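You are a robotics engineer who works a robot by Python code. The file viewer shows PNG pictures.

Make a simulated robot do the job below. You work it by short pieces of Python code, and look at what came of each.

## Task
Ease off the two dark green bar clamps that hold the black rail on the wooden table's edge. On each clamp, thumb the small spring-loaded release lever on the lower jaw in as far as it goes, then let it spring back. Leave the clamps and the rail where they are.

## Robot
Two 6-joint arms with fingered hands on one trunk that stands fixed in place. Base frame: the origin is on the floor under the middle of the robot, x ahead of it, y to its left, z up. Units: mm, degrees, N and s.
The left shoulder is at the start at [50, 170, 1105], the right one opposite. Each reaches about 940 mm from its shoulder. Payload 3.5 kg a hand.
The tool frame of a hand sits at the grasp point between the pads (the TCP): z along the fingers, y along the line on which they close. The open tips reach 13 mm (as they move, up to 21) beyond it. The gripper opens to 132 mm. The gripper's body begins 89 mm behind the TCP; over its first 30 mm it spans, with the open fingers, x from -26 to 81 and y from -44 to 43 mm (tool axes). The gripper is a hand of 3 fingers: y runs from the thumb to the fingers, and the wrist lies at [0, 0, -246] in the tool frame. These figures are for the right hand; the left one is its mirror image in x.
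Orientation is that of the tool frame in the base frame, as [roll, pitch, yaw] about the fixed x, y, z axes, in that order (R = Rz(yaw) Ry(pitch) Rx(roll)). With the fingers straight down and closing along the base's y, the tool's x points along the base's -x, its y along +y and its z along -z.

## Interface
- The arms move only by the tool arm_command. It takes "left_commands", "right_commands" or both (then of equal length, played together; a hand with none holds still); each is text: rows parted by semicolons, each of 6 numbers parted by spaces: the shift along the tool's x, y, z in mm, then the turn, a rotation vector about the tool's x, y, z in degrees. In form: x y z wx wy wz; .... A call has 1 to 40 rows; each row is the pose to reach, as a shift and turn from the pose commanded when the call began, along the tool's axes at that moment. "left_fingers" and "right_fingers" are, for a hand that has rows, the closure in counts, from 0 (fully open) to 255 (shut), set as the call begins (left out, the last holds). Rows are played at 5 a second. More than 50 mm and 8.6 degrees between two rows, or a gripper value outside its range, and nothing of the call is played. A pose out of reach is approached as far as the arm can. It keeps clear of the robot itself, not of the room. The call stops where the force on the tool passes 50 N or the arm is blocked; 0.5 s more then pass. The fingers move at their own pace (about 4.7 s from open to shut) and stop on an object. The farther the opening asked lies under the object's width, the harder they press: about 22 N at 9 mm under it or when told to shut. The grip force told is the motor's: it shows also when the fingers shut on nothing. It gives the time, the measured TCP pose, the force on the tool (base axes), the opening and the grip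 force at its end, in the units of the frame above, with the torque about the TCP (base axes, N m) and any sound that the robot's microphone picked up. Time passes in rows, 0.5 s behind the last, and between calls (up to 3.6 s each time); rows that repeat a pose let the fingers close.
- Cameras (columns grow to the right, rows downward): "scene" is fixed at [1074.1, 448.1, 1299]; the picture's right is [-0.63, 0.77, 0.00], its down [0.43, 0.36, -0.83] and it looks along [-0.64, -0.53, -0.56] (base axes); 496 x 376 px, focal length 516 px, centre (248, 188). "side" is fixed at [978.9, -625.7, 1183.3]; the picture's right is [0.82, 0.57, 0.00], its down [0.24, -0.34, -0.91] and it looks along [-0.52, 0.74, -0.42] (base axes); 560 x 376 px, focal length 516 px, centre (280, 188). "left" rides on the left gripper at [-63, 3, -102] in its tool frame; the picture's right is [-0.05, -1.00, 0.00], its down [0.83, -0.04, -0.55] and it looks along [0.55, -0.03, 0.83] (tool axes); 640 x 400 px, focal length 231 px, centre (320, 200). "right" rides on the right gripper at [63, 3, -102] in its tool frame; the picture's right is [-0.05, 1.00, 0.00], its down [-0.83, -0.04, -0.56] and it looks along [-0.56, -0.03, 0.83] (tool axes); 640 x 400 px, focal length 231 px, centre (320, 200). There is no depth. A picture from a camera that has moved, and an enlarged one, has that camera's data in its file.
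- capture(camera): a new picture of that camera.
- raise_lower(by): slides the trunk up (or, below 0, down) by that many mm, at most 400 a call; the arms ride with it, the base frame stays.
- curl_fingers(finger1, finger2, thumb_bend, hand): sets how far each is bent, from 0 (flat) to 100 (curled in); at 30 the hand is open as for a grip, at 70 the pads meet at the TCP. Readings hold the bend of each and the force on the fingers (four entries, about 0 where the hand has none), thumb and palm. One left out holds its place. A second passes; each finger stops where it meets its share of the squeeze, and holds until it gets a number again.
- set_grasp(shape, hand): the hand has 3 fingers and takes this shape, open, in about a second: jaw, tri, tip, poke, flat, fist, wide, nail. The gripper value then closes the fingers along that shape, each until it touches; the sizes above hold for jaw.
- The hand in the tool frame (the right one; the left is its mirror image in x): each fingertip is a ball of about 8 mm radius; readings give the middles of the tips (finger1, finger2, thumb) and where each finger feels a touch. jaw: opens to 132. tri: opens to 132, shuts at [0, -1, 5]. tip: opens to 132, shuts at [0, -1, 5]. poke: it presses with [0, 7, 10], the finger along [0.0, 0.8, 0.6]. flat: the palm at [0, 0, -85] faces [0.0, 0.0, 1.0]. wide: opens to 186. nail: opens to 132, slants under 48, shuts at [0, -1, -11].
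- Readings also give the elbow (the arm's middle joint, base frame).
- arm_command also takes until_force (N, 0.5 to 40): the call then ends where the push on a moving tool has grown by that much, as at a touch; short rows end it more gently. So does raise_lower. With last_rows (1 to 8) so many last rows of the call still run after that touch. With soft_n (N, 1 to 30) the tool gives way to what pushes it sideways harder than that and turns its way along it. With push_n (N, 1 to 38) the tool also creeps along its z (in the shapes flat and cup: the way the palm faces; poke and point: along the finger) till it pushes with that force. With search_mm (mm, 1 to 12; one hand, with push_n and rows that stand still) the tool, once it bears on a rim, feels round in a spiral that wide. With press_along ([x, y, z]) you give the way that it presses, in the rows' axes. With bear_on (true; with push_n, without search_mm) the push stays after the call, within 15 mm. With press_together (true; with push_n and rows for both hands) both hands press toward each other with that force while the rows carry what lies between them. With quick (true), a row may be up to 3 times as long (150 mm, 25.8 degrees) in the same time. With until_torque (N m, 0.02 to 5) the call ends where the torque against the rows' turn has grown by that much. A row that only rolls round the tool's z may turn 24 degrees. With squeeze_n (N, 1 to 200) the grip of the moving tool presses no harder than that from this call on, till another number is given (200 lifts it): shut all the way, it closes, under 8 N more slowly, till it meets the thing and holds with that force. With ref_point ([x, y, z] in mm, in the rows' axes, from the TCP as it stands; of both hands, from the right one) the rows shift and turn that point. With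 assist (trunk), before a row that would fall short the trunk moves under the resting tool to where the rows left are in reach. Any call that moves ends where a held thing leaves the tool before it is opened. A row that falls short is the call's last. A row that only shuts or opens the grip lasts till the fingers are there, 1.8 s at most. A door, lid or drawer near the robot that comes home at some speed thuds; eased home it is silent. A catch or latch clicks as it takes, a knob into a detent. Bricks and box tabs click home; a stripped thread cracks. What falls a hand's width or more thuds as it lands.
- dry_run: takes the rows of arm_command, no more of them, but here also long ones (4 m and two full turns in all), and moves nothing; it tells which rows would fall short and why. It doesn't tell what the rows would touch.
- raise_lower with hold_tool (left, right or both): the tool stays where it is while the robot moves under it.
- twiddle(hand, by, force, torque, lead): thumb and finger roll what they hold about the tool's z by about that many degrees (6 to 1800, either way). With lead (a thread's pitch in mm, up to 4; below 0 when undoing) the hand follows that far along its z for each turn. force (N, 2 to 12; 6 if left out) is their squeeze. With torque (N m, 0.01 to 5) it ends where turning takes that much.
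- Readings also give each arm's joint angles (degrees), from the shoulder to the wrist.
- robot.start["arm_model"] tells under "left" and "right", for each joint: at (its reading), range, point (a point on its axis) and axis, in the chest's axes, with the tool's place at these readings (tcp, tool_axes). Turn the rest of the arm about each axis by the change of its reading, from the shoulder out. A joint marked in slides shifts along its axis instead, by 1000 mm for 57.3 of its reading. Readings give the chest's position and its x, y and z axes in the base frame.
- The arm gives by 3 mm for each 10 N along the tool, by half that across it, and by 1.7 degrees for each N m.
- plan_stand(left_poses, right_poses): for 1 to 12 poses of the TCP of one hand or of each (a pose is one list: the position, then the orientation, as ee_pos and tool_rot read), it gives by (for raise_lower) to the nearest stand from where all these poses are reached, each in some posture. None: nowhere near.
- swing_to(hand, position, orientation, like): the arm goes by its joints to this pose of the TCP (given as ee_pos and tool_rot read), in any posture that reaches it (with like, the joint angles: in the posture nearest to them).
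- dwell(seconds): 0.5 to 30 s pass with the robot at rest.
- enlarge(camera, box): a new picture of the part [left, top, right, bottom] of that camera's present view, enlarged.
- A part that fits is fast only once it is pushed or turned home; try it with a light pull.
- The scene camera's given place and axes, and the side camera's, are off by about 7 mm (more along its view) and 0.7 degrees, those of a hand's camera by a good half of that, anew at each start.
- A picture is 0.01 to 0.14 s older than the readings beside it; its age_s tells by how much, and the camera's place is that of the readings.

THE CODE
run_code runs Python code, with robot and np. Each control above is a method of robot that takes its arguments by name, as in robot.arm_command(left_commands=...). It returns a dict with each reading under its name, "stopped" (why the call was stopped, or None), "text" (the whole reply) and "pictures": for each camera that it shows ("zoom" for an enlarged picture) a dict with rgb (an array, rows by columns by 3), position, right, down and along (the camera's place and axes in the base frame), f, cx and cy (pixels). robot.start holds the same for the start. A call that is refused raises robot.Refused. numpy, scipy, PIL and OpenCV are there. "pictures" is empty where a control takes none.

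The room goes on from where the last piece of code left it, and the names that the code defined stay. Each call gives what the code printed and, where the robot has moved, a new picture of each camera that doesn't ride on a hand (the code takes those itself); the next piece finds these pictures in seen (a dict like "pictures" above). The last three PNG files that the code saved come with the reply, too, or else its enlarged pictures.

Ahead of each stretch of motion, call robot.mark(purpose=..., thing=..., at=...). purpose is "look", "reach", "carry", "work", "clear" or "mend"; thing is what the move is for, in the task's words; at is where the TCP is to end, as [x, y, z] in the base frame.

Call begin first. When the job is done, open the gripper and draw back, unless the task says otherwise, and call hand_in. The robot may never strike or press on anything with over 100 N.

Request:
begin()

```text
The code runs in /workdir/runs/start0.
clock: 0.0
left_ee_pos: [605.8, 286.9, 1023.9]
left_tool_rot: [-180.0, -0.1, -180.0]
left_ft_force: [-0.4, 0.3, 0.2]
left_wrist_torque: [0.02, -0.03, -0.01]
left_finger_gap: 131.9
left_finger_force: 0.1
left_shape: jaw
left_bend: [30.0, 30.0, 30.0]
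left_finger forces: [0.0, 0.1, 0.1, 0.1, 0.1, 0.0]
left_fingertips: [[-12.1, 74.7, 5.6], [12.3, 74.6, 4.9], [0.2, -74.8, 4.2]]
left_joint angles: [11.9, 106.4, 0.0, 9.8, 0.0, -106.4, 78.1]
left_elbow: [509.8, 268.3, 1242.7]
right_ee_pos: [592.5, -312.6, 995.8]
right_tool_rot: [179.9, -0.1, 180.0]
right_ft_force: [0.4, 0.9, 0.1]
right_wrist_torque: [0.02, 0.0, 0.0]
right_finger_gap: 132.0
right_finger_force: 0.1
right_shape: jaw
right_bend: [30.0, 30.0, 30.0]
right_finger forces: [0.0, 0.1, 0.0, 0.0, 0.0, 0.0]
right_fingertips: [[12.6, 74.5, 4.6], [-12.0, 73.7, 5.4], [0.1, -75.5, 4.2]]
right_joint angles: [14.7, 103.9, 0.0, 9.0, 0.0, -103.9, -104.7]
right_elbow: [498.5, -286.0, 1218.2]
trunk travel left (down, up): [-590.0, 120.0]
chest position: [0.3, -1.0, 1105.6]
chest axes: [[1.0, 0.0, -0.001], [0.0, 1.0, 0.0], [0.001, 0.0, 1.0]]
at 0 s; pictures: scene, side
```

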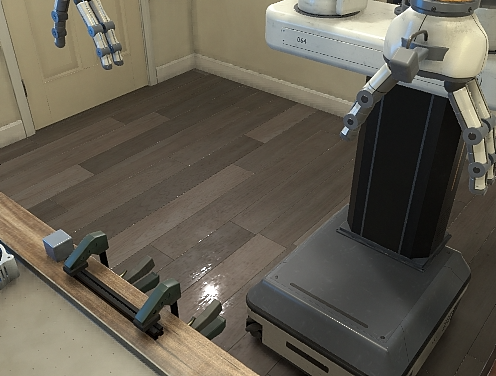

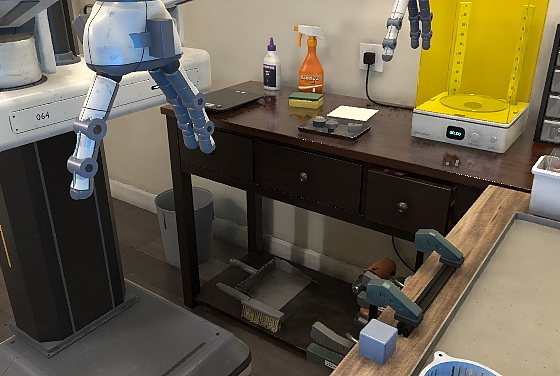

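```python
from PIL import Image
import json
def save(p,name): Image.fromarray(p['rgb']).save(name)
print({k:v for k,v in robot.start.items() if k not in('pictures','text')})
z1=robot.enlarge(camera='scene',box=[40,210,240,360])['pictures']['zoom']; save(z1,'z1.png')
z2=robot.enlarge(camera='side',box=[290,215,490,376])['pictures']['zoom']; save(z2,'z2.png')
L=robot.capture(camera='left')['pictures']['left'];R=robot.capture(camera='right')['pictures']['right']
Image.fromarray(np.vstack([L['rgb'],R['rgb']])).save('h.png')
for p in (z1,z2,L,R): print({k:v for k,v in p.items() if k!='rgb'},p['rgb'].shape)
```

```text
{'stopped': None, 'clock': 0.0, 'left_ee_pos': [605.8, 286.9, 1023.9], 'left_tool_rot': [-180.0, -0.1, -180.0], 'left_ft_force': [-0.4, 0.3, 0.2], 'left_wrist_torque': [0.02, -0.03, -0.01], 'left_finger_gap': 131.9, 'left_finger_force': 0.1, 'left_shape': 'jaw', 'left_bend': [30.0, 30.0, 30.0], 'left_finger forces': [0.0, 0.1, 0.1, 0.1, 0.1, 0.0], 'left_fingertips': [[-12.1, 74.7, 5.6], [12.3, 74.6, 4.9], [0.2, -74.8, 4.2]], 'left_joint angles': [11.9, 106.4, 0.0, 9.8, 0.0, -106.4, 78.1], 'left_elbow': [509.8, 268.3, 1242.7], 'right_ee_pos': [592.5, -312.6, 995.8], 'right_tool_rot': [179.9, -0.1, 180.0], 'right_ft_force': [0.4, 0.9, 0.1], 'right_wrist_torque': [0.02, 0.0, 0.0], 'right_finger_gap': 132.0, 'right_finger_force': 0.1, 'right_shape': 'jaw', 'right_bend': [30.0, 30.0, 30.0], 'right_finger forces': [0.0, 0.1, 0.0, 0.0, 0.0, 0.0], 'right_fingertips': [[12.6, 74.5, 4.6], [-12.0, 73.7, 5.4], [0.1, -75.5, 4.2]], 'right_joint angles': [14.7, 103.9, 0.0, 9.0, 0.0, -103.9, -104.7], 'right_elbow': [498.5, -286.0, 1218.2], 'trunk travel left (down, up)': [-590.0, 120.0], 'chest position': [0.3, -1.0, 1105.6], 'chest axes': [[1.0, 0.0, -0.001], [0.0, 1.0, 0.0],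 [0.001, 0.0, 1.0]], 'arm_model': {'left': {'at': [11.86, 106.38, 0.0, 9.81, 0.0, -106.38, 78.14], 'range': [[-107.0, 107.0], [38.0, 138.0], [0.0, 0.0], [0.0, 16.0], [-164.0, 164.0], [-115.0, 115.0], [-172.0, 172.0]], 'point': [[49.0, 170.0, -129.2], [48.9, 170.0, 0.8], [330.5, 229.2, 85.7], [509.9, 266.9, 139.8], [509.9, 266.9, 139.8], [603.8, 286.7, 168.1], [603.9, 286.7, 103.1]], 'axis': [[-0.001, 0.0, 1.0], [0.2056, -0.9786, 0.0002], [0.0, 0.0, 0.0], [0.9386, 0.1973, 0.2829], [-0.9386, -0.1973, -0.2829], [0.2056, -0.9786, 0.0002], [-0.001, 0.0, 1.0]], 'slides': [False, False, False, True, False, False, False], 'tcp': [604.1, 286.7, -78.3], 'tool_axes': [[-1.0, 0.0, -0.001], [0.0, 1.0, 0.0], [0.001, 0.0, -1.0]]}, 'right': {'at': [14.68, 103.85, 0.0, 9.0, 0.0, -103.85, -104.68], 'range': [[-107.0, 107.0], [38.0, 138.0], [0.0, 0.0], [0.0, 16.0], [-164.0, 164.0], [-115.0, 115.0], [-172.0, 172.0]], 'point': [[49.0, -170.0, -129.2], [48.9, -170.0, 0.8], [330.5, -243.8, 72.9], [496.8, -287.4, 115.5], [496.8, -287.4, 115.5], [590.7, -312.0, 139.6], [590.8, -312.0, 74.6]], 'axis': [[0.001, 0.0, -1.0], [-0.2535, -0.9673, -0.0002], [0.0, 0.0, 0.0], [0.939, -0.2461, 0.2404], [0.939, -0.2461, 0.2404], [-0.2535, -0.9673, -0.0002], [0.0011, -0.0001, -1.0]], 'slides': [False, False, False, True, False, False, False], 'tcp': [591.0, -312.0, -106.8], 'tool_axes': [[-1.0, 0.0, -0.0011], [0.0, 1.0, -0.0001], [0.0011, -0.0001, -1.0]]}}}
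{'position': array([1074.1,  448.1, 1299. ]), 'right': array([-0.6349,  0.7726,  0.    ]), 'down': array([ 0.4333,  0.3561, -0.8279]), 'along': array([-0.6397, -0.5256, -0.5609]), 'f': 1281.0, 'cx': 515.8, 'cy': -52.6, 'age_s': 0.073} (376, 496, 3)
{'position': array([ 978.9, -625.7, 1183.3]), 'right': array([0.8183, 0.5747, 0.    ]), 'down': array([ 0.2402, -0.3421, -0.9085]), 'along': array([-0.5221,  0.7434, -0.418 ]), 'f': 1206.3, 'cx': 23.1, 'cy': -63.1, 'age_s': 0.103} (376, 560, 3)
{'position': array([ 668.3,  290.1, 1125.7]), 'right': array([ 5.180e-02, -9.986e-01,  8.000e-04]), 'down': array([-0.8301, -0.0426,  0.5561]), 'along': array([-0.5552, -0.0295, -0.8311]), 'f': 231.3, 'cx': 320.0, 'cy': 200.0, 'age_s': 0.043} (400, 640, 3)
{'position': array([ 529.9, -308.4, 1099.4]), 'right': array([ 0.0524,  0.9986, -0.0019]), 'down': array([ 0.8312, -0.0425,  0.5544]), 'along': array([ 0.5536, -0.0306, -0.8323]), 'f': 231.3, 'cx': 320.0, 'cy': 200.0, 'age_s': 0.026} (400, 640, 3)
at 0 s; pictures: z1.png, z2.png, h.png
```

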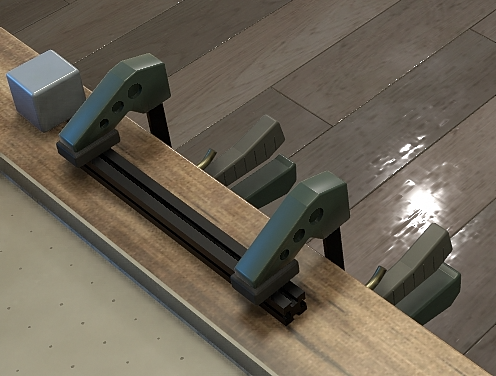

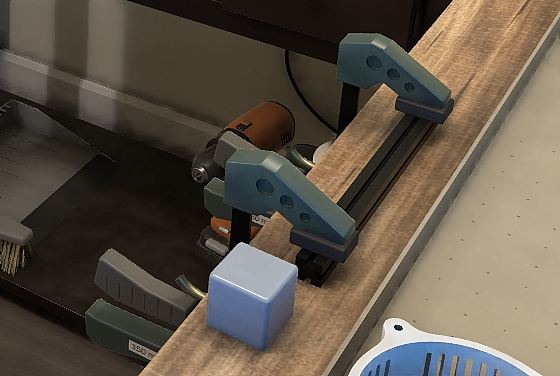

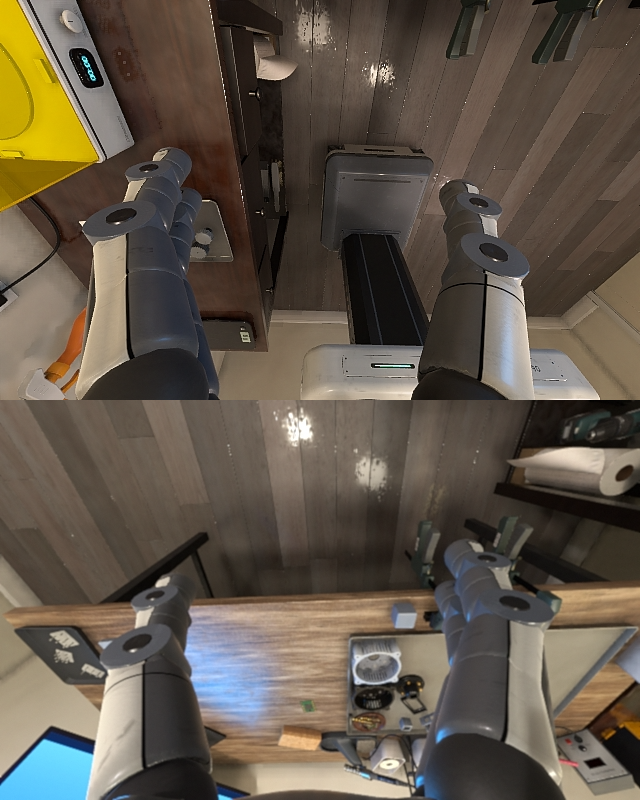

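```python
def zoom(cam,box,name=None,s=2):
    p=robot.enlarge(camera=cam,box=box)['pictures']['zoom']
    if name:
        im=Image.fromarray(p['rgb']); im.resize((im.width*s,im.height*s),Image.BICUBIC).save(name)
    return p
zA=zoom('scene',[85,235,168,298],'z1.png')
zB=zoom('scene',[150,285,233,348],'z2.png')
zC=zoom('side',[298,313,391,376],'z3.png')
for p in (zA,zB,zC): print({k:v for k,v in p.items() if k!='rgb'},p['rgb'].shape)
```

```text
{'position': array([1074.1,  448.1, 1299. ]), 'right': array([-0.6349,  0.7726,  0.    ]), 'down': array([ 0.4333,  0.3561, -0.8279]), 'along': array([-0.6397, -0.5256, -0.5609]), 'f': 3082.8, 'cx': 973.1, 'cy': -280.5, 'age_s': 0.073} (376, 496, 3)
{'position': array([1074.1,  448.1, 1299. ]), 'right': array([-0.6349,  0.7726,  0.    ]), 'down': array([ 0.4333,  0.3561, -0.8279]), 'along': array([-0.6397, -0.5256, -0.5609]), 'f': 3082.8, 'cx': 585.2, 'cy': -578.9, 'age_s': 0.073} (376, 496, 3)
{'position': array([ 978.9, -625.7, 1183.3]), 'right': array([0.8183, 0.5747, 0.    ]), 'down': array([ 0.2402, -0.3421, -0.9085]), 'along': array([-0.5221,  0.7434, -0.418 ]), 'f': 3082.8, 'cx': -105.0, 'cy': -746.0, 'age_s': 0.103} (376, 560, 3)
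at 0 s; pictures: z1.png, z2.png, z3.png
```

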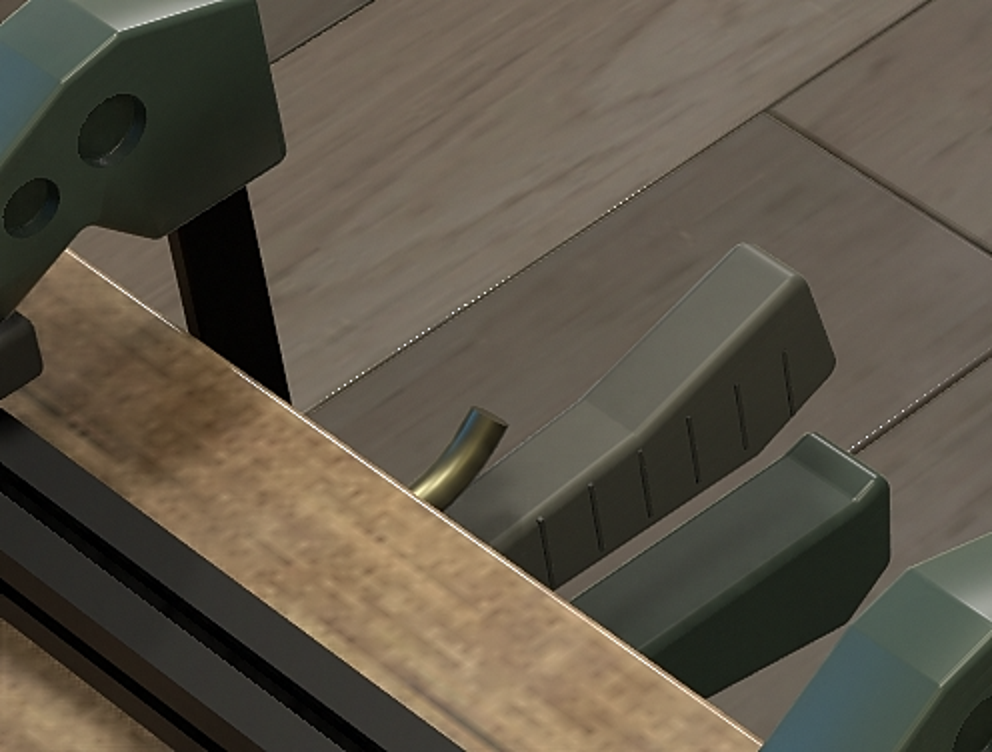

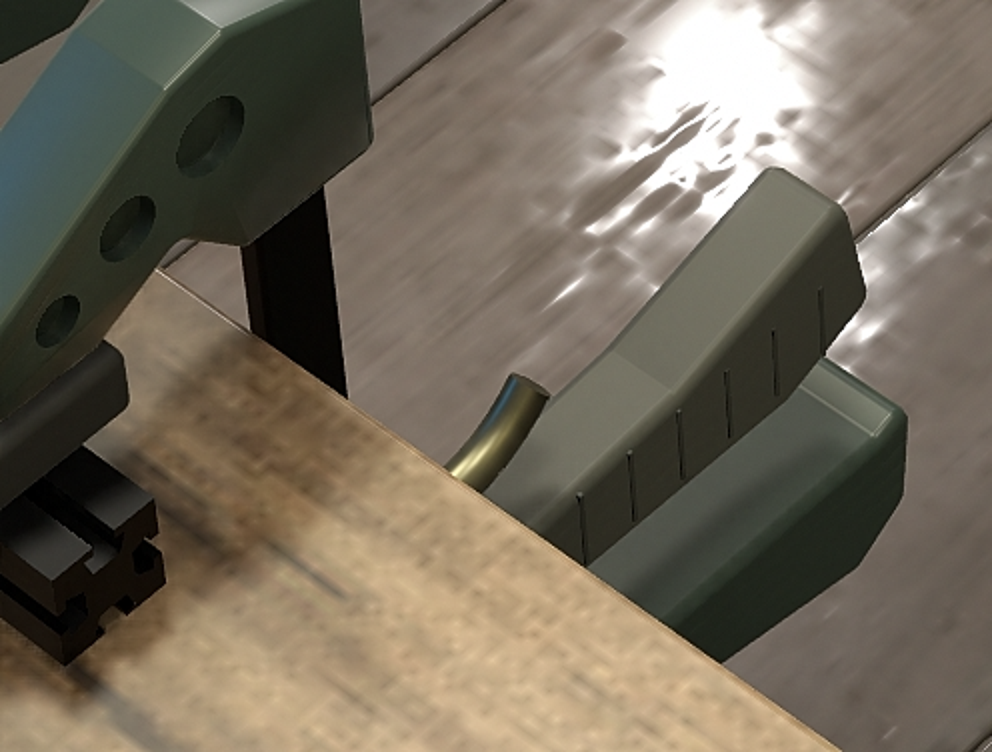

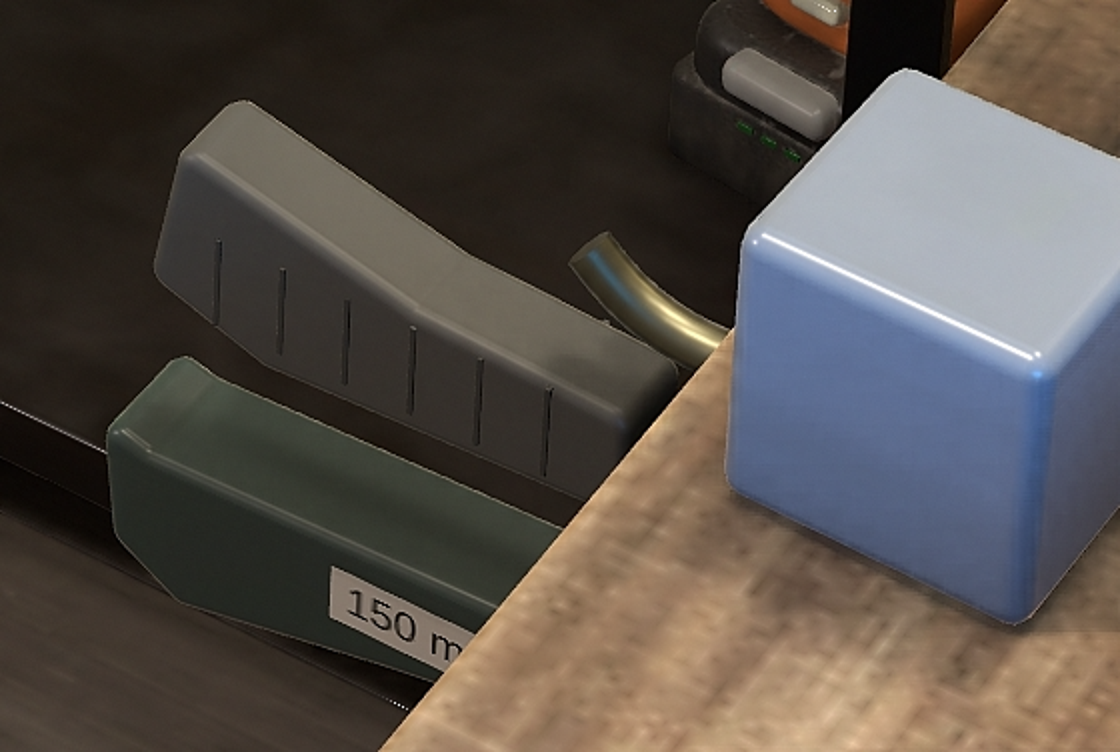

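```python
zD=zoom('side',[365,245,458,308],'z1.png')
zE=zoom('right',[390,105,590,230],'z2.png')
zF=zoom('left',[430,0,630,125],'z3.png')
for p in (zD,zE,zF): print({k:v for k,v in p.items() if k!='rgb'},p['rgb'].shape)
```

```text
{'position': array([ 978.9, -625.7, 1183.3]), 'right': array([0.8183, 0.5747, 0.    ]), 'down': array([ 0.2402, -0.3421, -0.9085]), 'along': array([-0.5221,  0.7434, -0.418 ]), 'f': 3082.8, 'cx': -504.8, 'cy': -340.2, 'age_s': 0.103} (376, 560, 3)
{'position': array([ 529.9, -308.4, 1099.4]), 'right': array([ 0.0524,  0.9986, -0.0019]), 'down': array([ 0.8312, -0.0425,  0.5544]), 'along': array([ 0.5536, -0.0306, -0.8323]), 'f': 740.1, 'cx': -224.0, 'cy': 304.0, 'age_s': 0.026} (400, 640, 3)
{'position': array([ 668.3,  290.1, 1125.7]), 'right': array([ 5.180e-02, -9.986e-01,  8.000e-04]), 'down': array([-0.8301, -0.0426,  0.5561]), 'along': array([-0.5552, -0.0295, -0.8311]), 'f': 740.1, 'cx': -352.0, 'cy': 640.0, 'age_s': 0.043} (400, 640, 3)
at 0 s; pictures: z1.png, z2.png, z3.png
```

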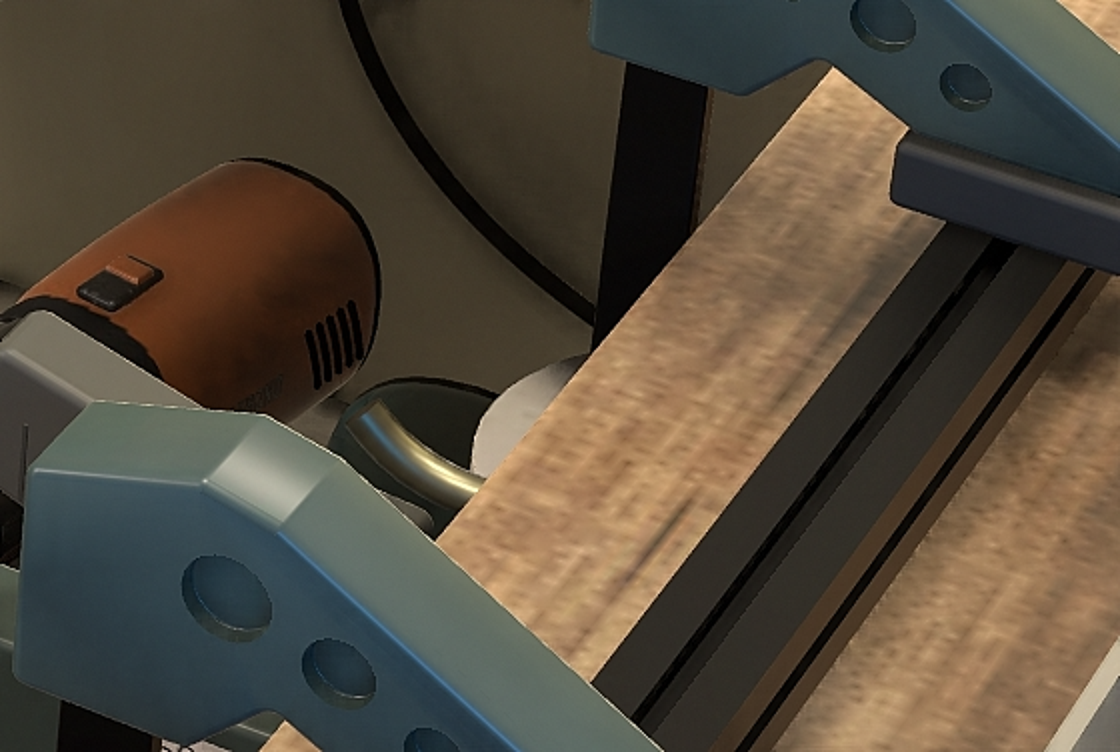

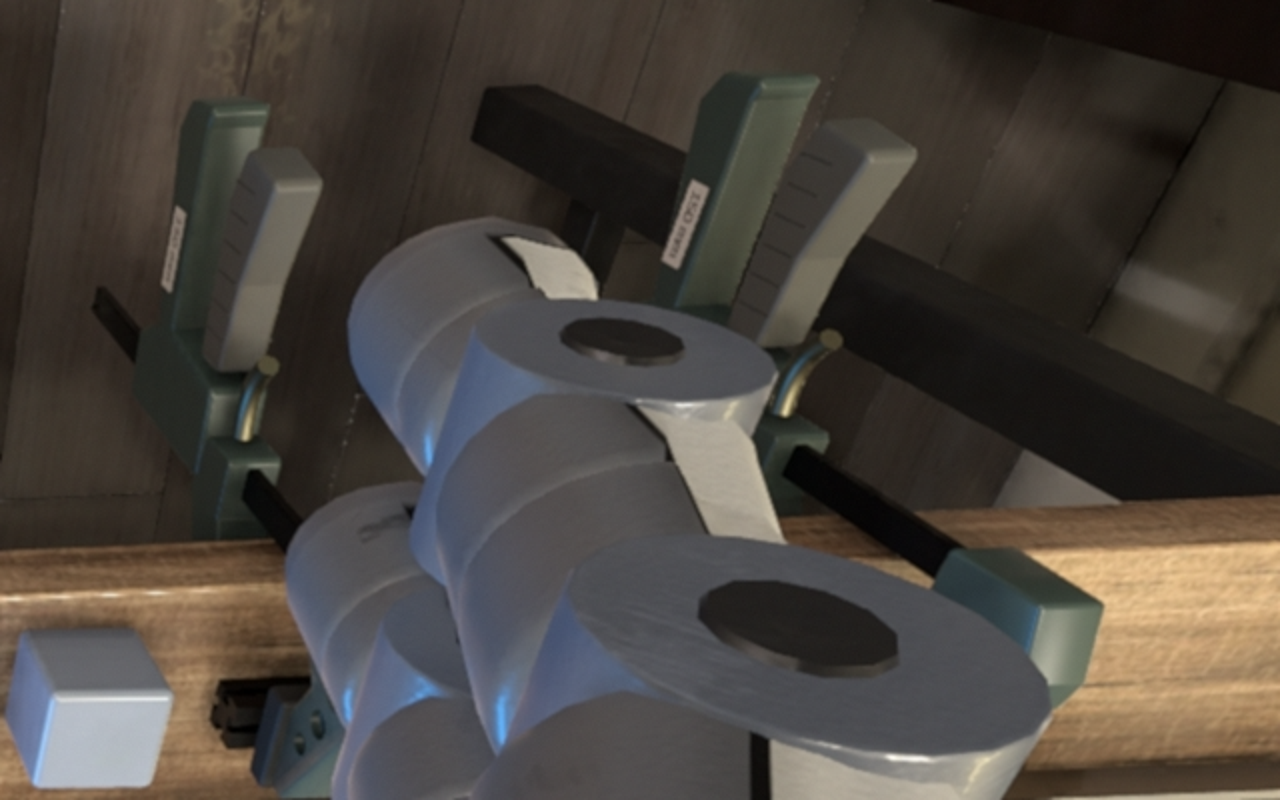

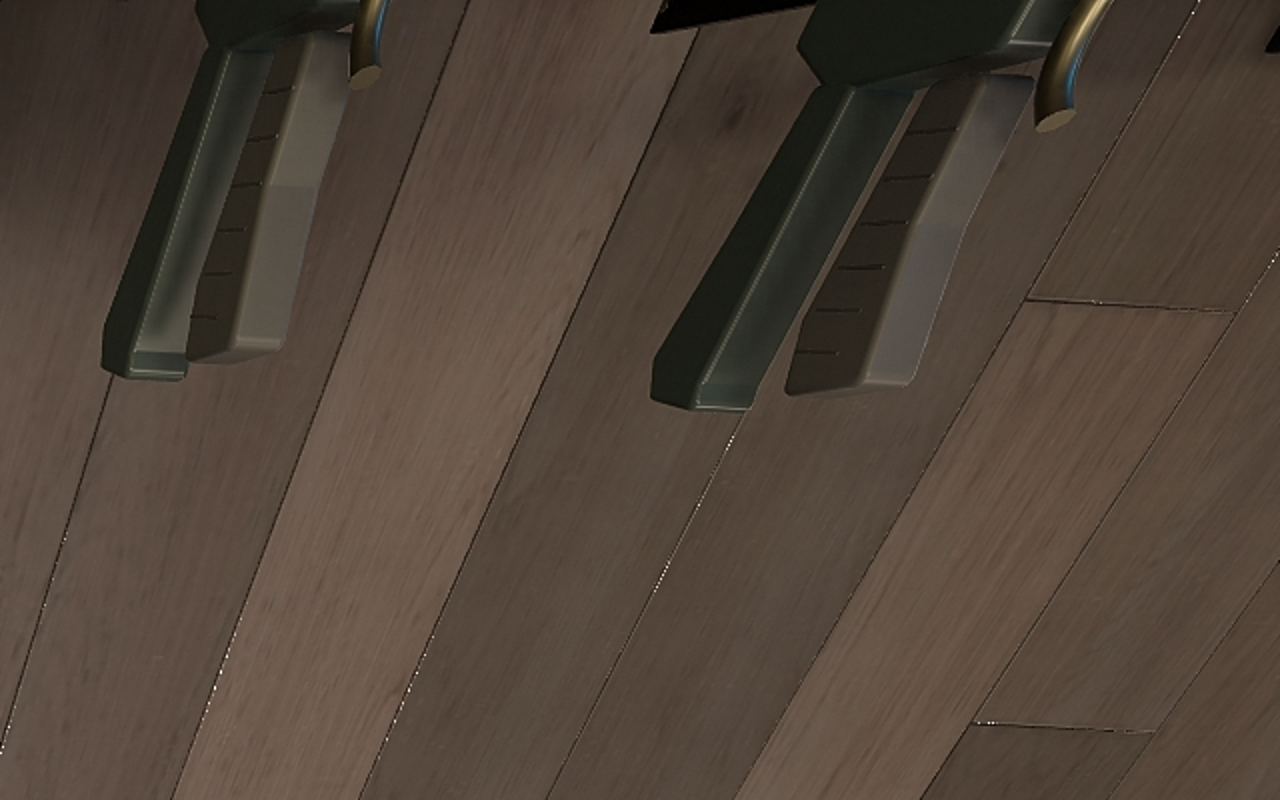

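```python
def ray(p,u,v,s=2):
    u=u/s;v=v/s
    d=p['along']+p['right']*(u-p['cx'])/p['f']+p['down']*(v-p['cy'])/p['f']
    return np.array(p['position'],float),d/np.linalg.norm(d)
def tri(rs):
    A=np.zeros((3,3));b=np.zeros(3)
    for o,d in rs:
        M=np.eye(3)-np.outer(d,d);A+=M;b+=M@o
    X=np.linalg.solve(A,b)
    return X.round(1),[np.round((np.eye(3)-np.outer(d,d))@(o-X),1) for o,d in rs]
def proj(p,X,s=2):
    d=np.array(X)-p['position'];z=d@p['along']
    return np.array([p['cx']+p['f']*(d@p['right'])/z,p['cy']+p['f']*(d@p['down'])/z])*s
obs={
'tipA':[('scene',zA,490,416),('side',zC,589,248),('right',zE,268,367),('left',zF,1055,121)],
'tipB':[('scene',zB,531,386),('side',zD,362,412),('right',zE,830,340),('left',zF,365,77)],
'trigA_r':[('scene',zA,742,243),('side',zC,190,152),('right',zE,275,184),('left',zF,912,384)],
'trigA_l':[('scene',zA,800,277),('side',zC,244,100),('right',zE,321,182),('left',zF,862,383)],
'hA_r':[('scene',zA,810,433),('side',zC,115,428),('right',zE,213,108),('left',zF,751,408)],
'hA_l':[('scene',zA,882,477),('side',zC,186,357),('right',zE,268,105),('left',zF,696,406)],
'trigB_r':[('scene',zB,770,167),('right',zE,868,154),('left',zF,280,349),('side',zD,2,352)],
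'trigB_l':[('scene',zB,840,207),('side',zD,48,311),('right',zE,915,151),('left',zF,233,347)],
'hB_l':[('scene',zB,900,408),('right',zE,818,78),('left',zF,130,375)],
}
for k,o in obs.items(): print(k,*tri([ray(p,u,v) for _,p,u,v in o]))
```

```text
tipA [ 721.2 -108.6  701.9] [array([-7.3, -0.7,  5.1]), array([ 7.6,  0.9, -2.9]), array([ 0. , -1.7, -0.8]), array([-0.4,  1.4, -1.3])]
tipB [721.7  51.2 701.7] [array([-6.5, -1.5,  4.9]), array([ 8.3,  1.2, -2.6]), array([-0.4, -1.2, -1.3]), array([-1.4,  1.5, -1. ])]
trigA_r [ 670.  -114.8  695.6] [array([-6.7, -0.6,  5.2]), array([ 7.8,  1.7, -3.1]), array([-0.9, -1.9, -1.2]), array([-0.3,  0.9, -0.9])]
trigA_l [ 669.9 -102.5  695.6] [array([-6.8, -0.8,  5.4]), array([ 8.1,  1.6, -3.3]), array([-0.7, -1.8, -1.1]), array([-0.6,  1. , -0.9])]
hA_r [ 661.7 -116.8  650.3] [array([-7.2, -0.8,  5.4]), array([ 8. ,  1.5, -3.2]), array([-1.1, -2. , -1.1]), array([ 0.3,  1.2, -1. ])]
hA_l [ 661.7 -100.9  650.6] [array([-7.3, -0.9,  5.5]), array([ 8.5,  1.5, -3.4]), array([-1.2, -1.8, -1.2]), array([-0. ,  1.2, -1. ])]
trigB_r [670.5  45.1 694.9] [array([-6.1, -1.7,  5.3]), array([-1. , -1.5, -1.6]), array([-1.7,  1.3, -0.8]), array([ 8.8,  1.8, -2.9])]
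trigB_l [670.6  57.3 695.3] [array([-6.3, -1.7,  5.4]), array([ 9.6,  2. , -3. ]), array([-1.3, -1.5, -1.8]), array([-2. ,  1.1, -0.6])]
hB_l [658.9  57.6 652.8] [array([-3.5, -0.9,  2.8]), array([ 1.5, -2.2, -1.3]), array([ 1.9,  3. , -1.5])]
at 0 s; pictures: none, as the robot has not moved
```

```python
zG=zoom('right',[385,130,492,197],'z1.png')
zH=zoom('side',[350,220,490,345],'z2.png')
zI=zoom('scene',[55,222,205,345],'z3.png')
for p in (zG,zH,zI): print({k:v for k,v in p.items() if k!='rgb'},p['rgb'].shape)
```

```text
{'position': array([ 529.9, -308.4, 1099.4]), 'right': array([ 0.0524,  0.9986, -0.0019]), 'down': array([ 0.8312, -0.0425,  0.5544]), 'along': array([ 0.5536, -0.0306, -0.8323]), 'f': 1380.9, 'cx': -387.5, 'cy': 417.9, 'age_s': 0.026} (400, 640, 3)
{'position': array([ 978.9, -625.7, 1183.3]), 'right': array([0.8183, 0.5747, 0.    ]), 'down': array([ 0.2402, -0.3421, -0.9085]), 'along': array([-0.5221,  0.7434, -0.418 ]), 'f': 1553.7, 'cx': -141.1, 'cy': -96.3, 'age_s': 0.103} (376, 560, 3)
{'position': array([1074.1,  448.1, 1299. ]), 'right': array([-0.6349,  0.7726,  0.    ]), 'down': array([ 0.4333,  0.3561, -0.8279]), 'along': array([-0.6397, -0.5256, -0.5609]), 'f': 1579.0, 'cx': 608.7, 'cy': -103.9, 'age_s': 0.073} (376, 496, 3)
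at 0 s; pictures: z1.png, z2.png, z3.png
```

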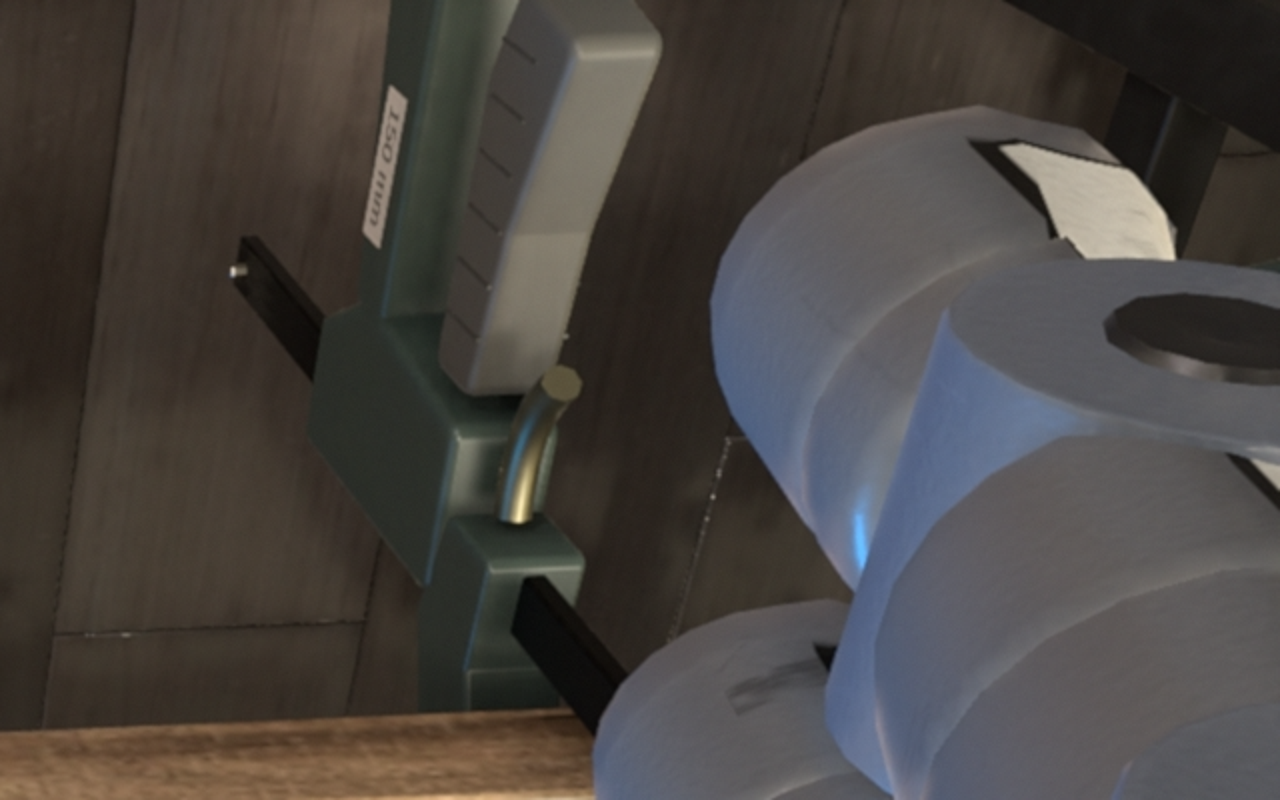

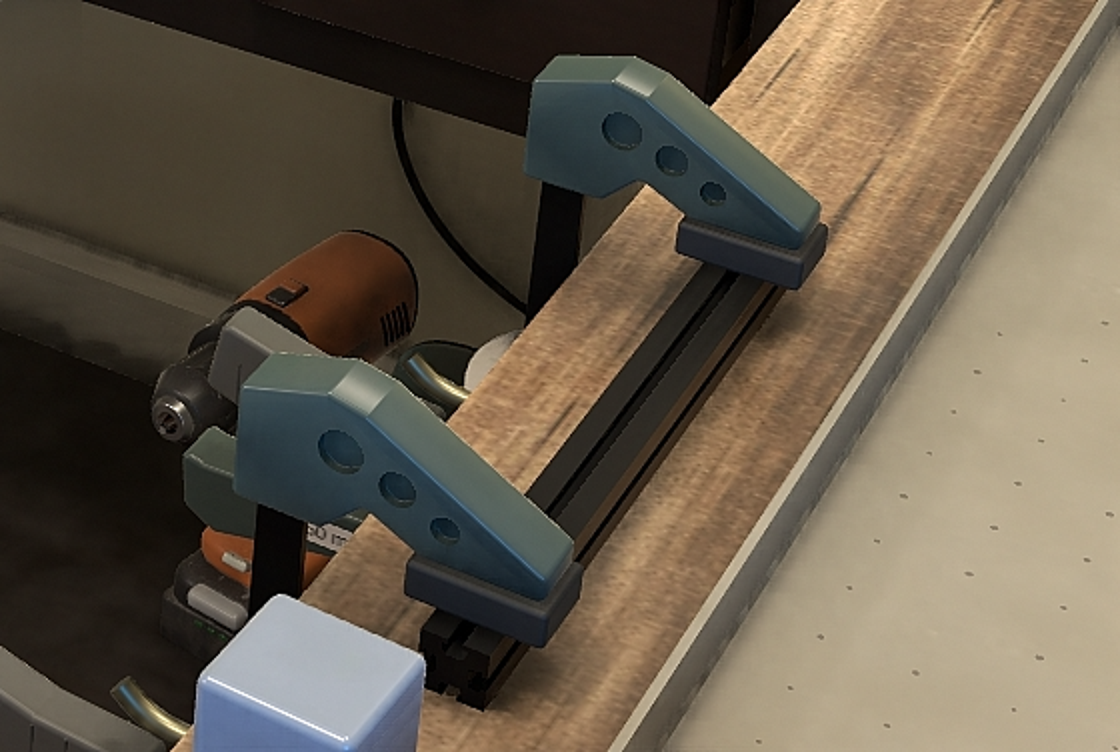

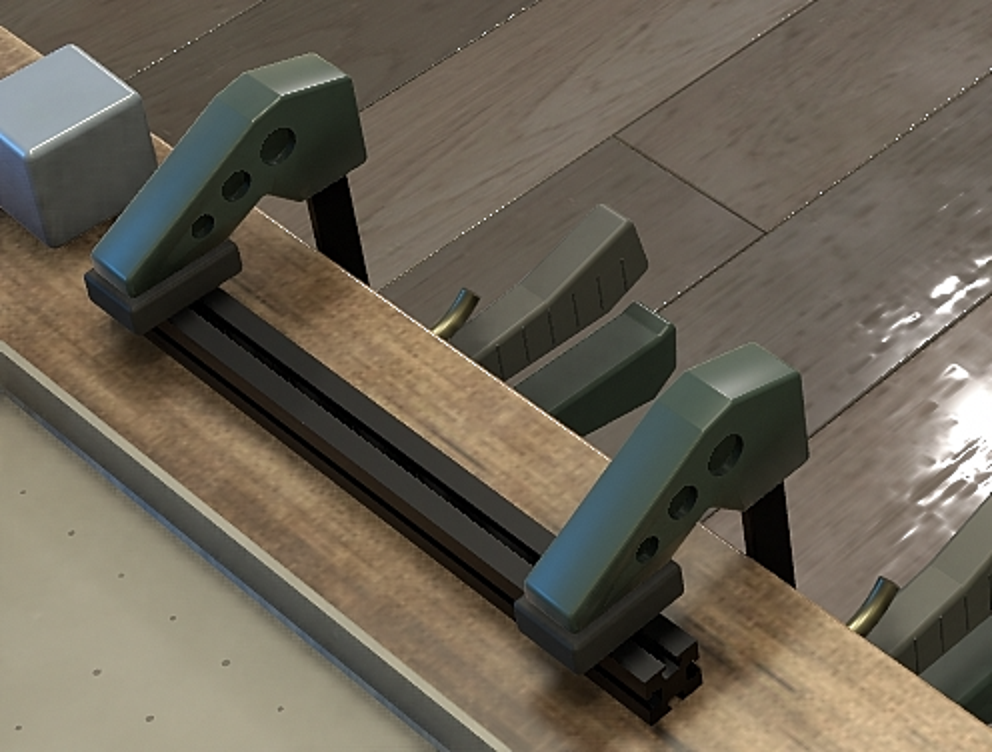

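```python
from scipy.spatial.transform import Rotation as Rot
from scipy.optimize import least_squares
obs['jawB_r']=[('scene',zI,755,343),('side',zH,535,82),('right',zE,1040,608)]
obs['jawB_l']=[('scene',zI,797,373),('side',zH,558,56),('right',zE,1100,603)]
obs['jawA_r']=[('scene',zI,313,53),('side',zH,243,386)]
obs['jawA_l']=[('scene',zI,348,77),('side',zH,273,353)]
obs['cube1']=[('scene',zI,70,44),('side',zH,205,675),('right',zE,57,695)]
obs['cube2']=[('scene',zI,137,94),('side',zH,283,594),('right',zE,171,691)]
obs['cube3']=[('scene',zI,30,155),('side',zH,424,655),('right',zE,153,786)]
cams=['scene','side','right','left'];keys=list(obs)
def corr(p,c):
    q=dict(p);Rm=Rot.from_rotvec(np.radians(c[3:])).as_matrix()
    q['position']=p['position']+c[:3]
    for k in('right','down','along'):q[k]=Rm@p[k]
    return q
X0=np.array([tri([ray(p,u,v) for _,p,u,v in obs[k]])[0] for k in keys])
def res(x):
    C=x[:24].reshape(4,6);X=x[24:].reshape(-1,3);r=[]
    for i,k in enumerate(keys):
        for c,p,u,v in obs[k]:
            o,d=ray(corr(p,C[cams.index(c)]),u,v)
            r+=list(np.cross(d,X[i]-o)/0.6)
    for j in range(4):
        s=1 if j<2 else .55
        r+=list(C[j,:3]/(5*s))+list(C[j,3:]/(.45*s))
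    return r
sol=least_squares(res,np.r_[np.zeros(24),X0.ravel()],loss='soft_l1')
C=dict(zip(cams,sol.x[:24].reshape(4,6)));XP=dict(zip(keys,sol.x[24:].reshape(-1,3)))
np.set_printoptions(precision=2,suppress=True)
print(C);print(sol.cost)
for k in XP:print(k,XP[k])
def onplane(p,u,v,ax,val,s=2):
    o,d=ray(p,u,v,s);return o+d*(val-o[ax])/d[ax]
yA=XP['tipA'][1]
g=corr(zG,C['right']);c_=corr(zC,C['side'])
print('lever top');
for uv in [(609,232),(630,262),(660,293),(695,315),(730,329)]:print(onplane(c_,*uv,1,yA))
print('lever bottom');
for uv in [(569,265),(590,295),(625,330),(660,352),(698,368)]:print(onplane(c_,*uv,1,yA))
print('lever root',onplane(g,516,522,1,yA),'bar at jaw',onplane(g,535,577,1,yA),onplane(g,513,632,1,yA-2.5),'bar end',onplane(g,250,237,1,yA))
print('jaw top',onplane(g,535,568,1,yA),'jaw bottom',onplane(g,497,515,1,yA),'body top',onplane(g,505,435,1,yA))
print('trigger',[onplane(c_,*uv,1,yA-7) for uv in [(195,155),(415,312),(620,412)]])
print('table edge',onplane(corr(zI,C['scene']),52,246,0,XP['cube3'][0]+1))
```

```text
{'scene': array([ 0.96,  4.  ,  1.67,  0.17, -0.4 ,  0.31]), 'side': array([-2.88,  0.29,  0.88, -0.11,  0.28,  0.46]), 'right': array([-0.27,  0.4 , -0.55, -0.02,  0.03,  0.09]), 'left': array([ 0.77, -1.67, -0.2 , -0.  ,  0.03, -0.26])}
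11.631204581002628
tipA [ 719.61 -109.72  700.01]
tipB [719.74  50.31 699.74]
trigA_r [ 668.45 -116.16  693.62]
trigA_l [ 668.3  -103.78  693.58]
hA_r [ 660.13 -118.09  648.03]
hA_l [ 660.08 -102.17  648.3 ]
trigB_r [668.45  43.94 692.82]
trigB_l [668.37  56.16 693.24]
hB_l [660.09  57.74 648.5 ]
jawB_r [747.2   43.19 797.51]
jawB_l [747.23  57.49 797.61]
jawA_r [ 747.05 -116.79  797.94]
jawA_l [ 747.1  -102.4   798.02]
cube1 [ 774.85 -186.06  782.21]
cube2 [ 775.75 -155.46  781.93]
cube3 [ 806.89 -155.63  782.57]
lever top
[ 721.56 -109.72  703.15]
[ 724.49 -109.72  700.18]
[ 728.56 -109.72  697.64]
[ 733.17 -109.72  696.71]
[ 737.68 -109.72  696.91]
lever bottom
[ 716.68 -109.72  695.89]
[ 719.63 -109.72  692.9 ]
[ 724.42 -109.72  690.1 ]
[ 729.07 -109.72  689.18]
[ 734.03 -109.72  689.32]
lever root [ 746.31 -109.72  696.17] bar at jaw [ 750.88 -109.72  706.49] [ 759.66 -112.22  708.63] bar end [ 751.85 -109.72  557.93]
jaw top [ 749.61 -109.72  705.81] jaw bottom [ 748.57 -109.72  689.27] body top [ 735.71 -109.72  685.82]
trigger [array([ 669.52, -116.72,  694.29]), array([ 700.42, -116.72,  685.73]), array([ 727.88, -116.72,  684.72])]
table edge [ 807.89 -154.88  753.45]
at 0 s; pictures: none, as the robot has not moved
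```

```python
robot.mark(purpose='reach',thing='release lever of the right-hand bar clamp',at=[715,-110,735])
r=robot.set_grasp(shape='poke',hand='right');print(r['text'])
zoom('side',[40,0,300,220],'z1.png');zoom('scene',[20,0,160,105],'z2.png')
R=robot.capture(camera='right')['pictures']['right'];save(R,'z3.png')
```

```text
clock: 1.6
left_ee_pos: [605.4, 287.0, 1023.6]
left_tool_rot: [-180.0, -0.1, -180.0]
left_ft_force: [-0.5, 0.4, -0.6]
left_wrist_torque: [-0.01, -0.01, 0.02]
left_finger_gap: 131.9
left_finger_force: 0.0
left_shape: jaw
left_bend: [30.0, 30.0, 30.0]
left_finger forces: [0.1, 0.1, 0.1, 0.1, 0.1, 0.0]
left_fingertips: [[-12.1, 74.7, 5.6], [12.3, 74.6, 4.9], [0.2, -74.8, 4.2]]
left_joint angles: [11.9, 106.3, 0.0, 9.8, 0.0, -106.4, 78.1]
left_elbow: [514.4, 267.8, 1239.9]
right_ee_pos: [592.2, -312.5, 995.4]
right_tool_rot: [179.9, -0.1, 180.0]
right_ft_force: [0.2, 0.1, -0.9]
right_wrist_torque: [0.01, 0.02, 0.0]
right_finger_gap: 0.1
right_finger_force: 0.0
right_shape: poke
right_bend: [73.0, 73.0, 100.0]
right_finger forces: [0.0, 0.1, 0.0, 0.0, 0.0, 0.1]
right_fingertips: [[11.8, 16.7, -17.7], [-12.4, 16.2, -17.8], [0.0, 25.2, -15.1]]
right_joint angles: [14.7, 103.8, 0.0, 9.0, 0.0, -103.9, -104.7]
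right_elbow: [498.5, -286.0, 1218.2]
trunk travel left (down, up): [-590.0, 120.0]
chest position: [0.3, -1.0, 1105.6]
chest axes: [[1.0, 0.0, -0.001], [0.0, 1.0, 0.0], [0.001, 0.0, 1.0]]
at 2 s; pictures: scene, side, z1.png, z2.png, z3.png
```

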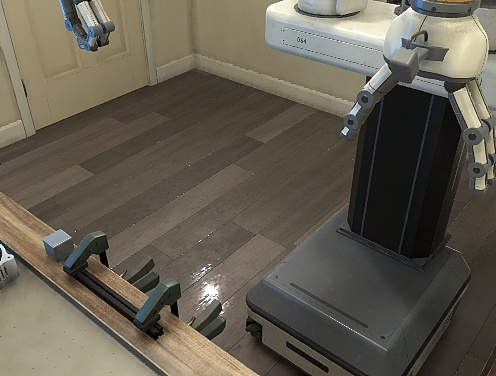

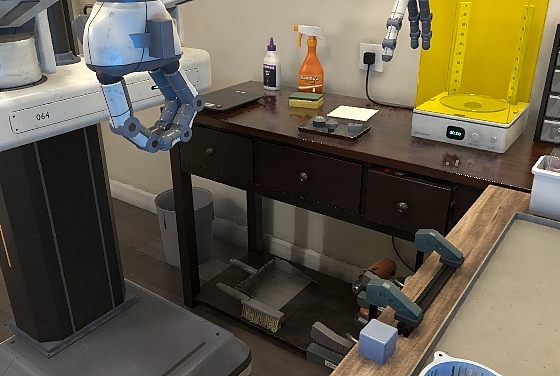

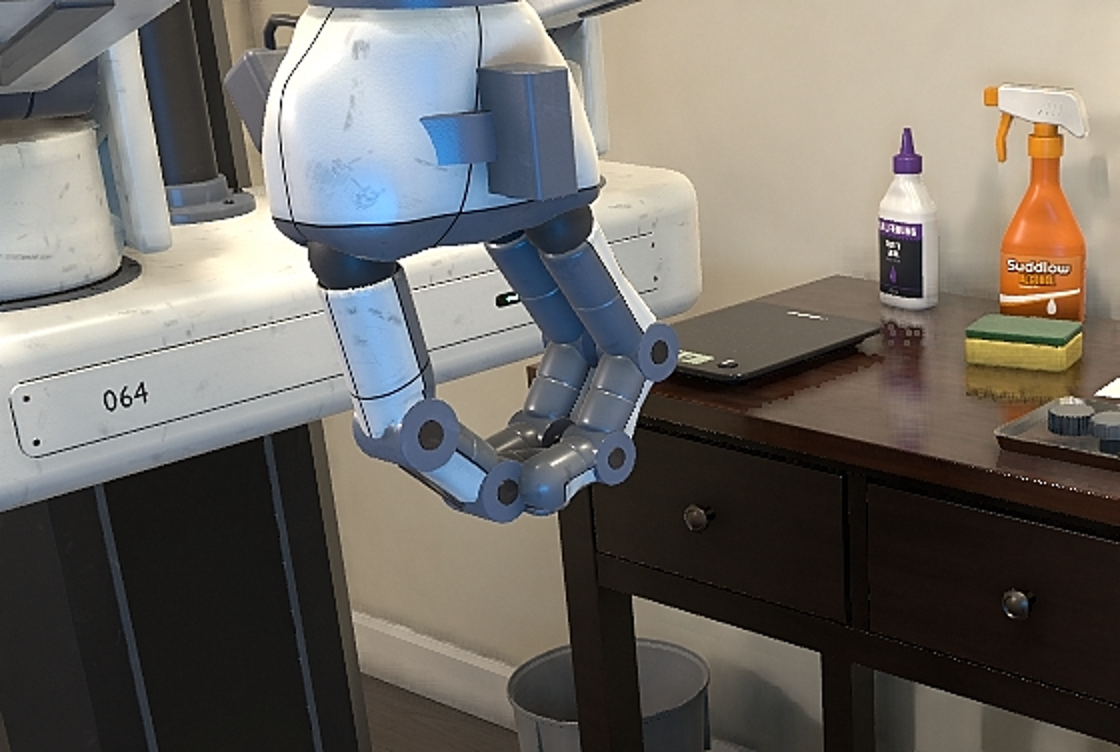

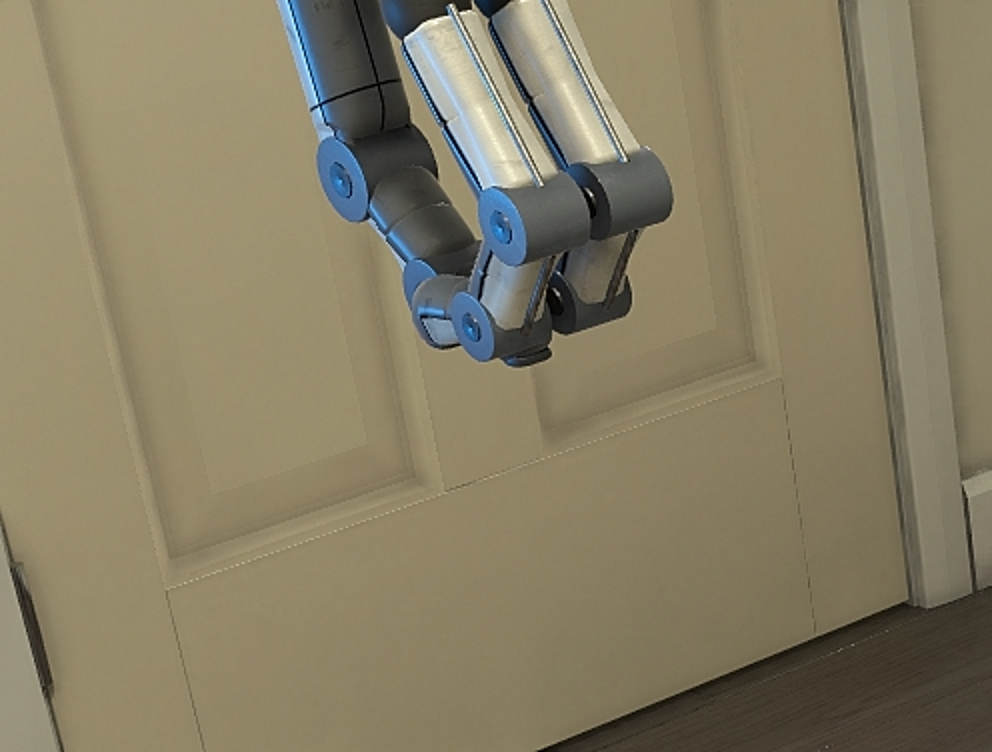

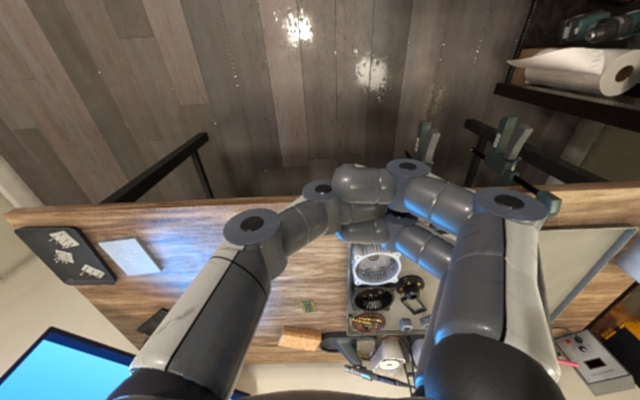

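```python
r=robot.capture(camera='right');print(r['text']);save(r['pictures']['right'],'z3.png')
zoom('side',[40,0,300,220],'z1.png')
```

```text
taken
at 2 s; pictures: z3.png, z1.png
```

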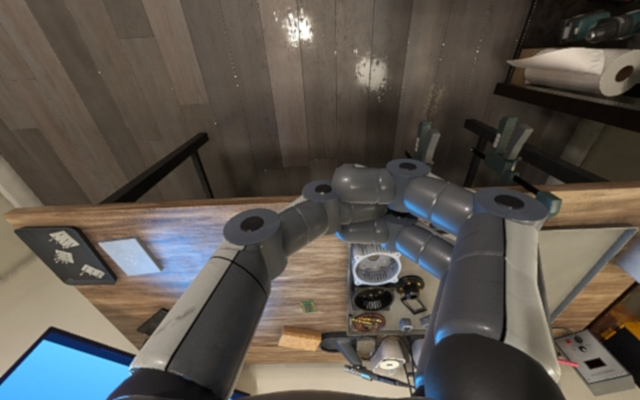

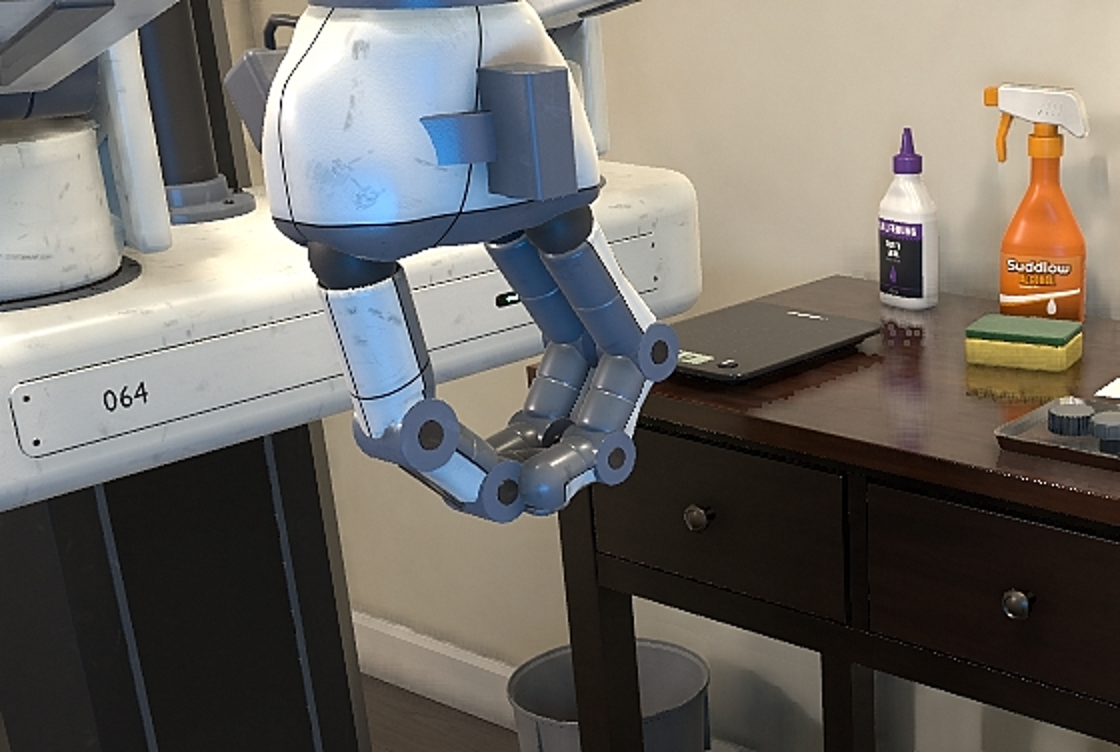

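```python
def show(r,h='right'):
    print('t',r['clock'],'stopped',r['stopped'])
    for k in r:
        if k.startswith(h+'_') or k.startswith('trunk') or 'sound' in k or 'mean' in k: print(' ',k,r[k])
r=robot.dwell(seconds=0.5);show(r);print(list(r))
```

```text
t 2.1 stopped None
  left_mean force [0.13, 0.35, 0.2]
  right_ee_pos [592.2, -312.5, 995.4]
  right_tool_rot [179.9, -0.1, 180.0]
  right_ft_force [-0.5, -0.8, 0.3]
  right_mean force [0.05, 0.2, 0.1]
  right_wrist_torque [0.0, 0.02, 0.03]
  right_finger_gap 0.1
  right_finger_force 0.0
  right_shape poke
  right_bend [73.0, 73.0, 100.0]
  right_finger forces [0.0, 0.0, 0.1, 0.0, 0.1, 0.0]
  right_fingertips [[11.8, 17.5, -20.8], [-11.2, 17.8, -20.3], [-0.2, 26.0, -17.9]]
  right_joint angles [14.7, 103.8, 0.0, 9.0, 0.0, -103.9, -104.7]
  right_elbow [498.5, -286.0, 1218.2]
  trunk travel left (down, up) [-590.0, 120.0]
['stopped', 'text', 'clock', 'left_ee_pos', 'left_tool_rot', 'left_ft_force', 'left_mean force', 'left_wrist_torque', 'left_finger_gap', 'left_finger_force', 'left_shape', 'left_bend', 'left_finger forces', 'left_fingertips', 'left_joint angles', 'left_elbow', 'right_ee_pos', 'right_tool_rot', 'right_ft_force', 'right_mean force', 'right_wrist_torque', 'right_finger_gap', 'right_finger_force', 'right_shape', 'right_bend', 'right_finger forces', 'right_fingertips', 'right_joint angles', 'right_elbow', 'trunk travel left (down, up)', 'chest position', 'chest axes', 'pictures']
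at 2 s; pictures: scene, side
```

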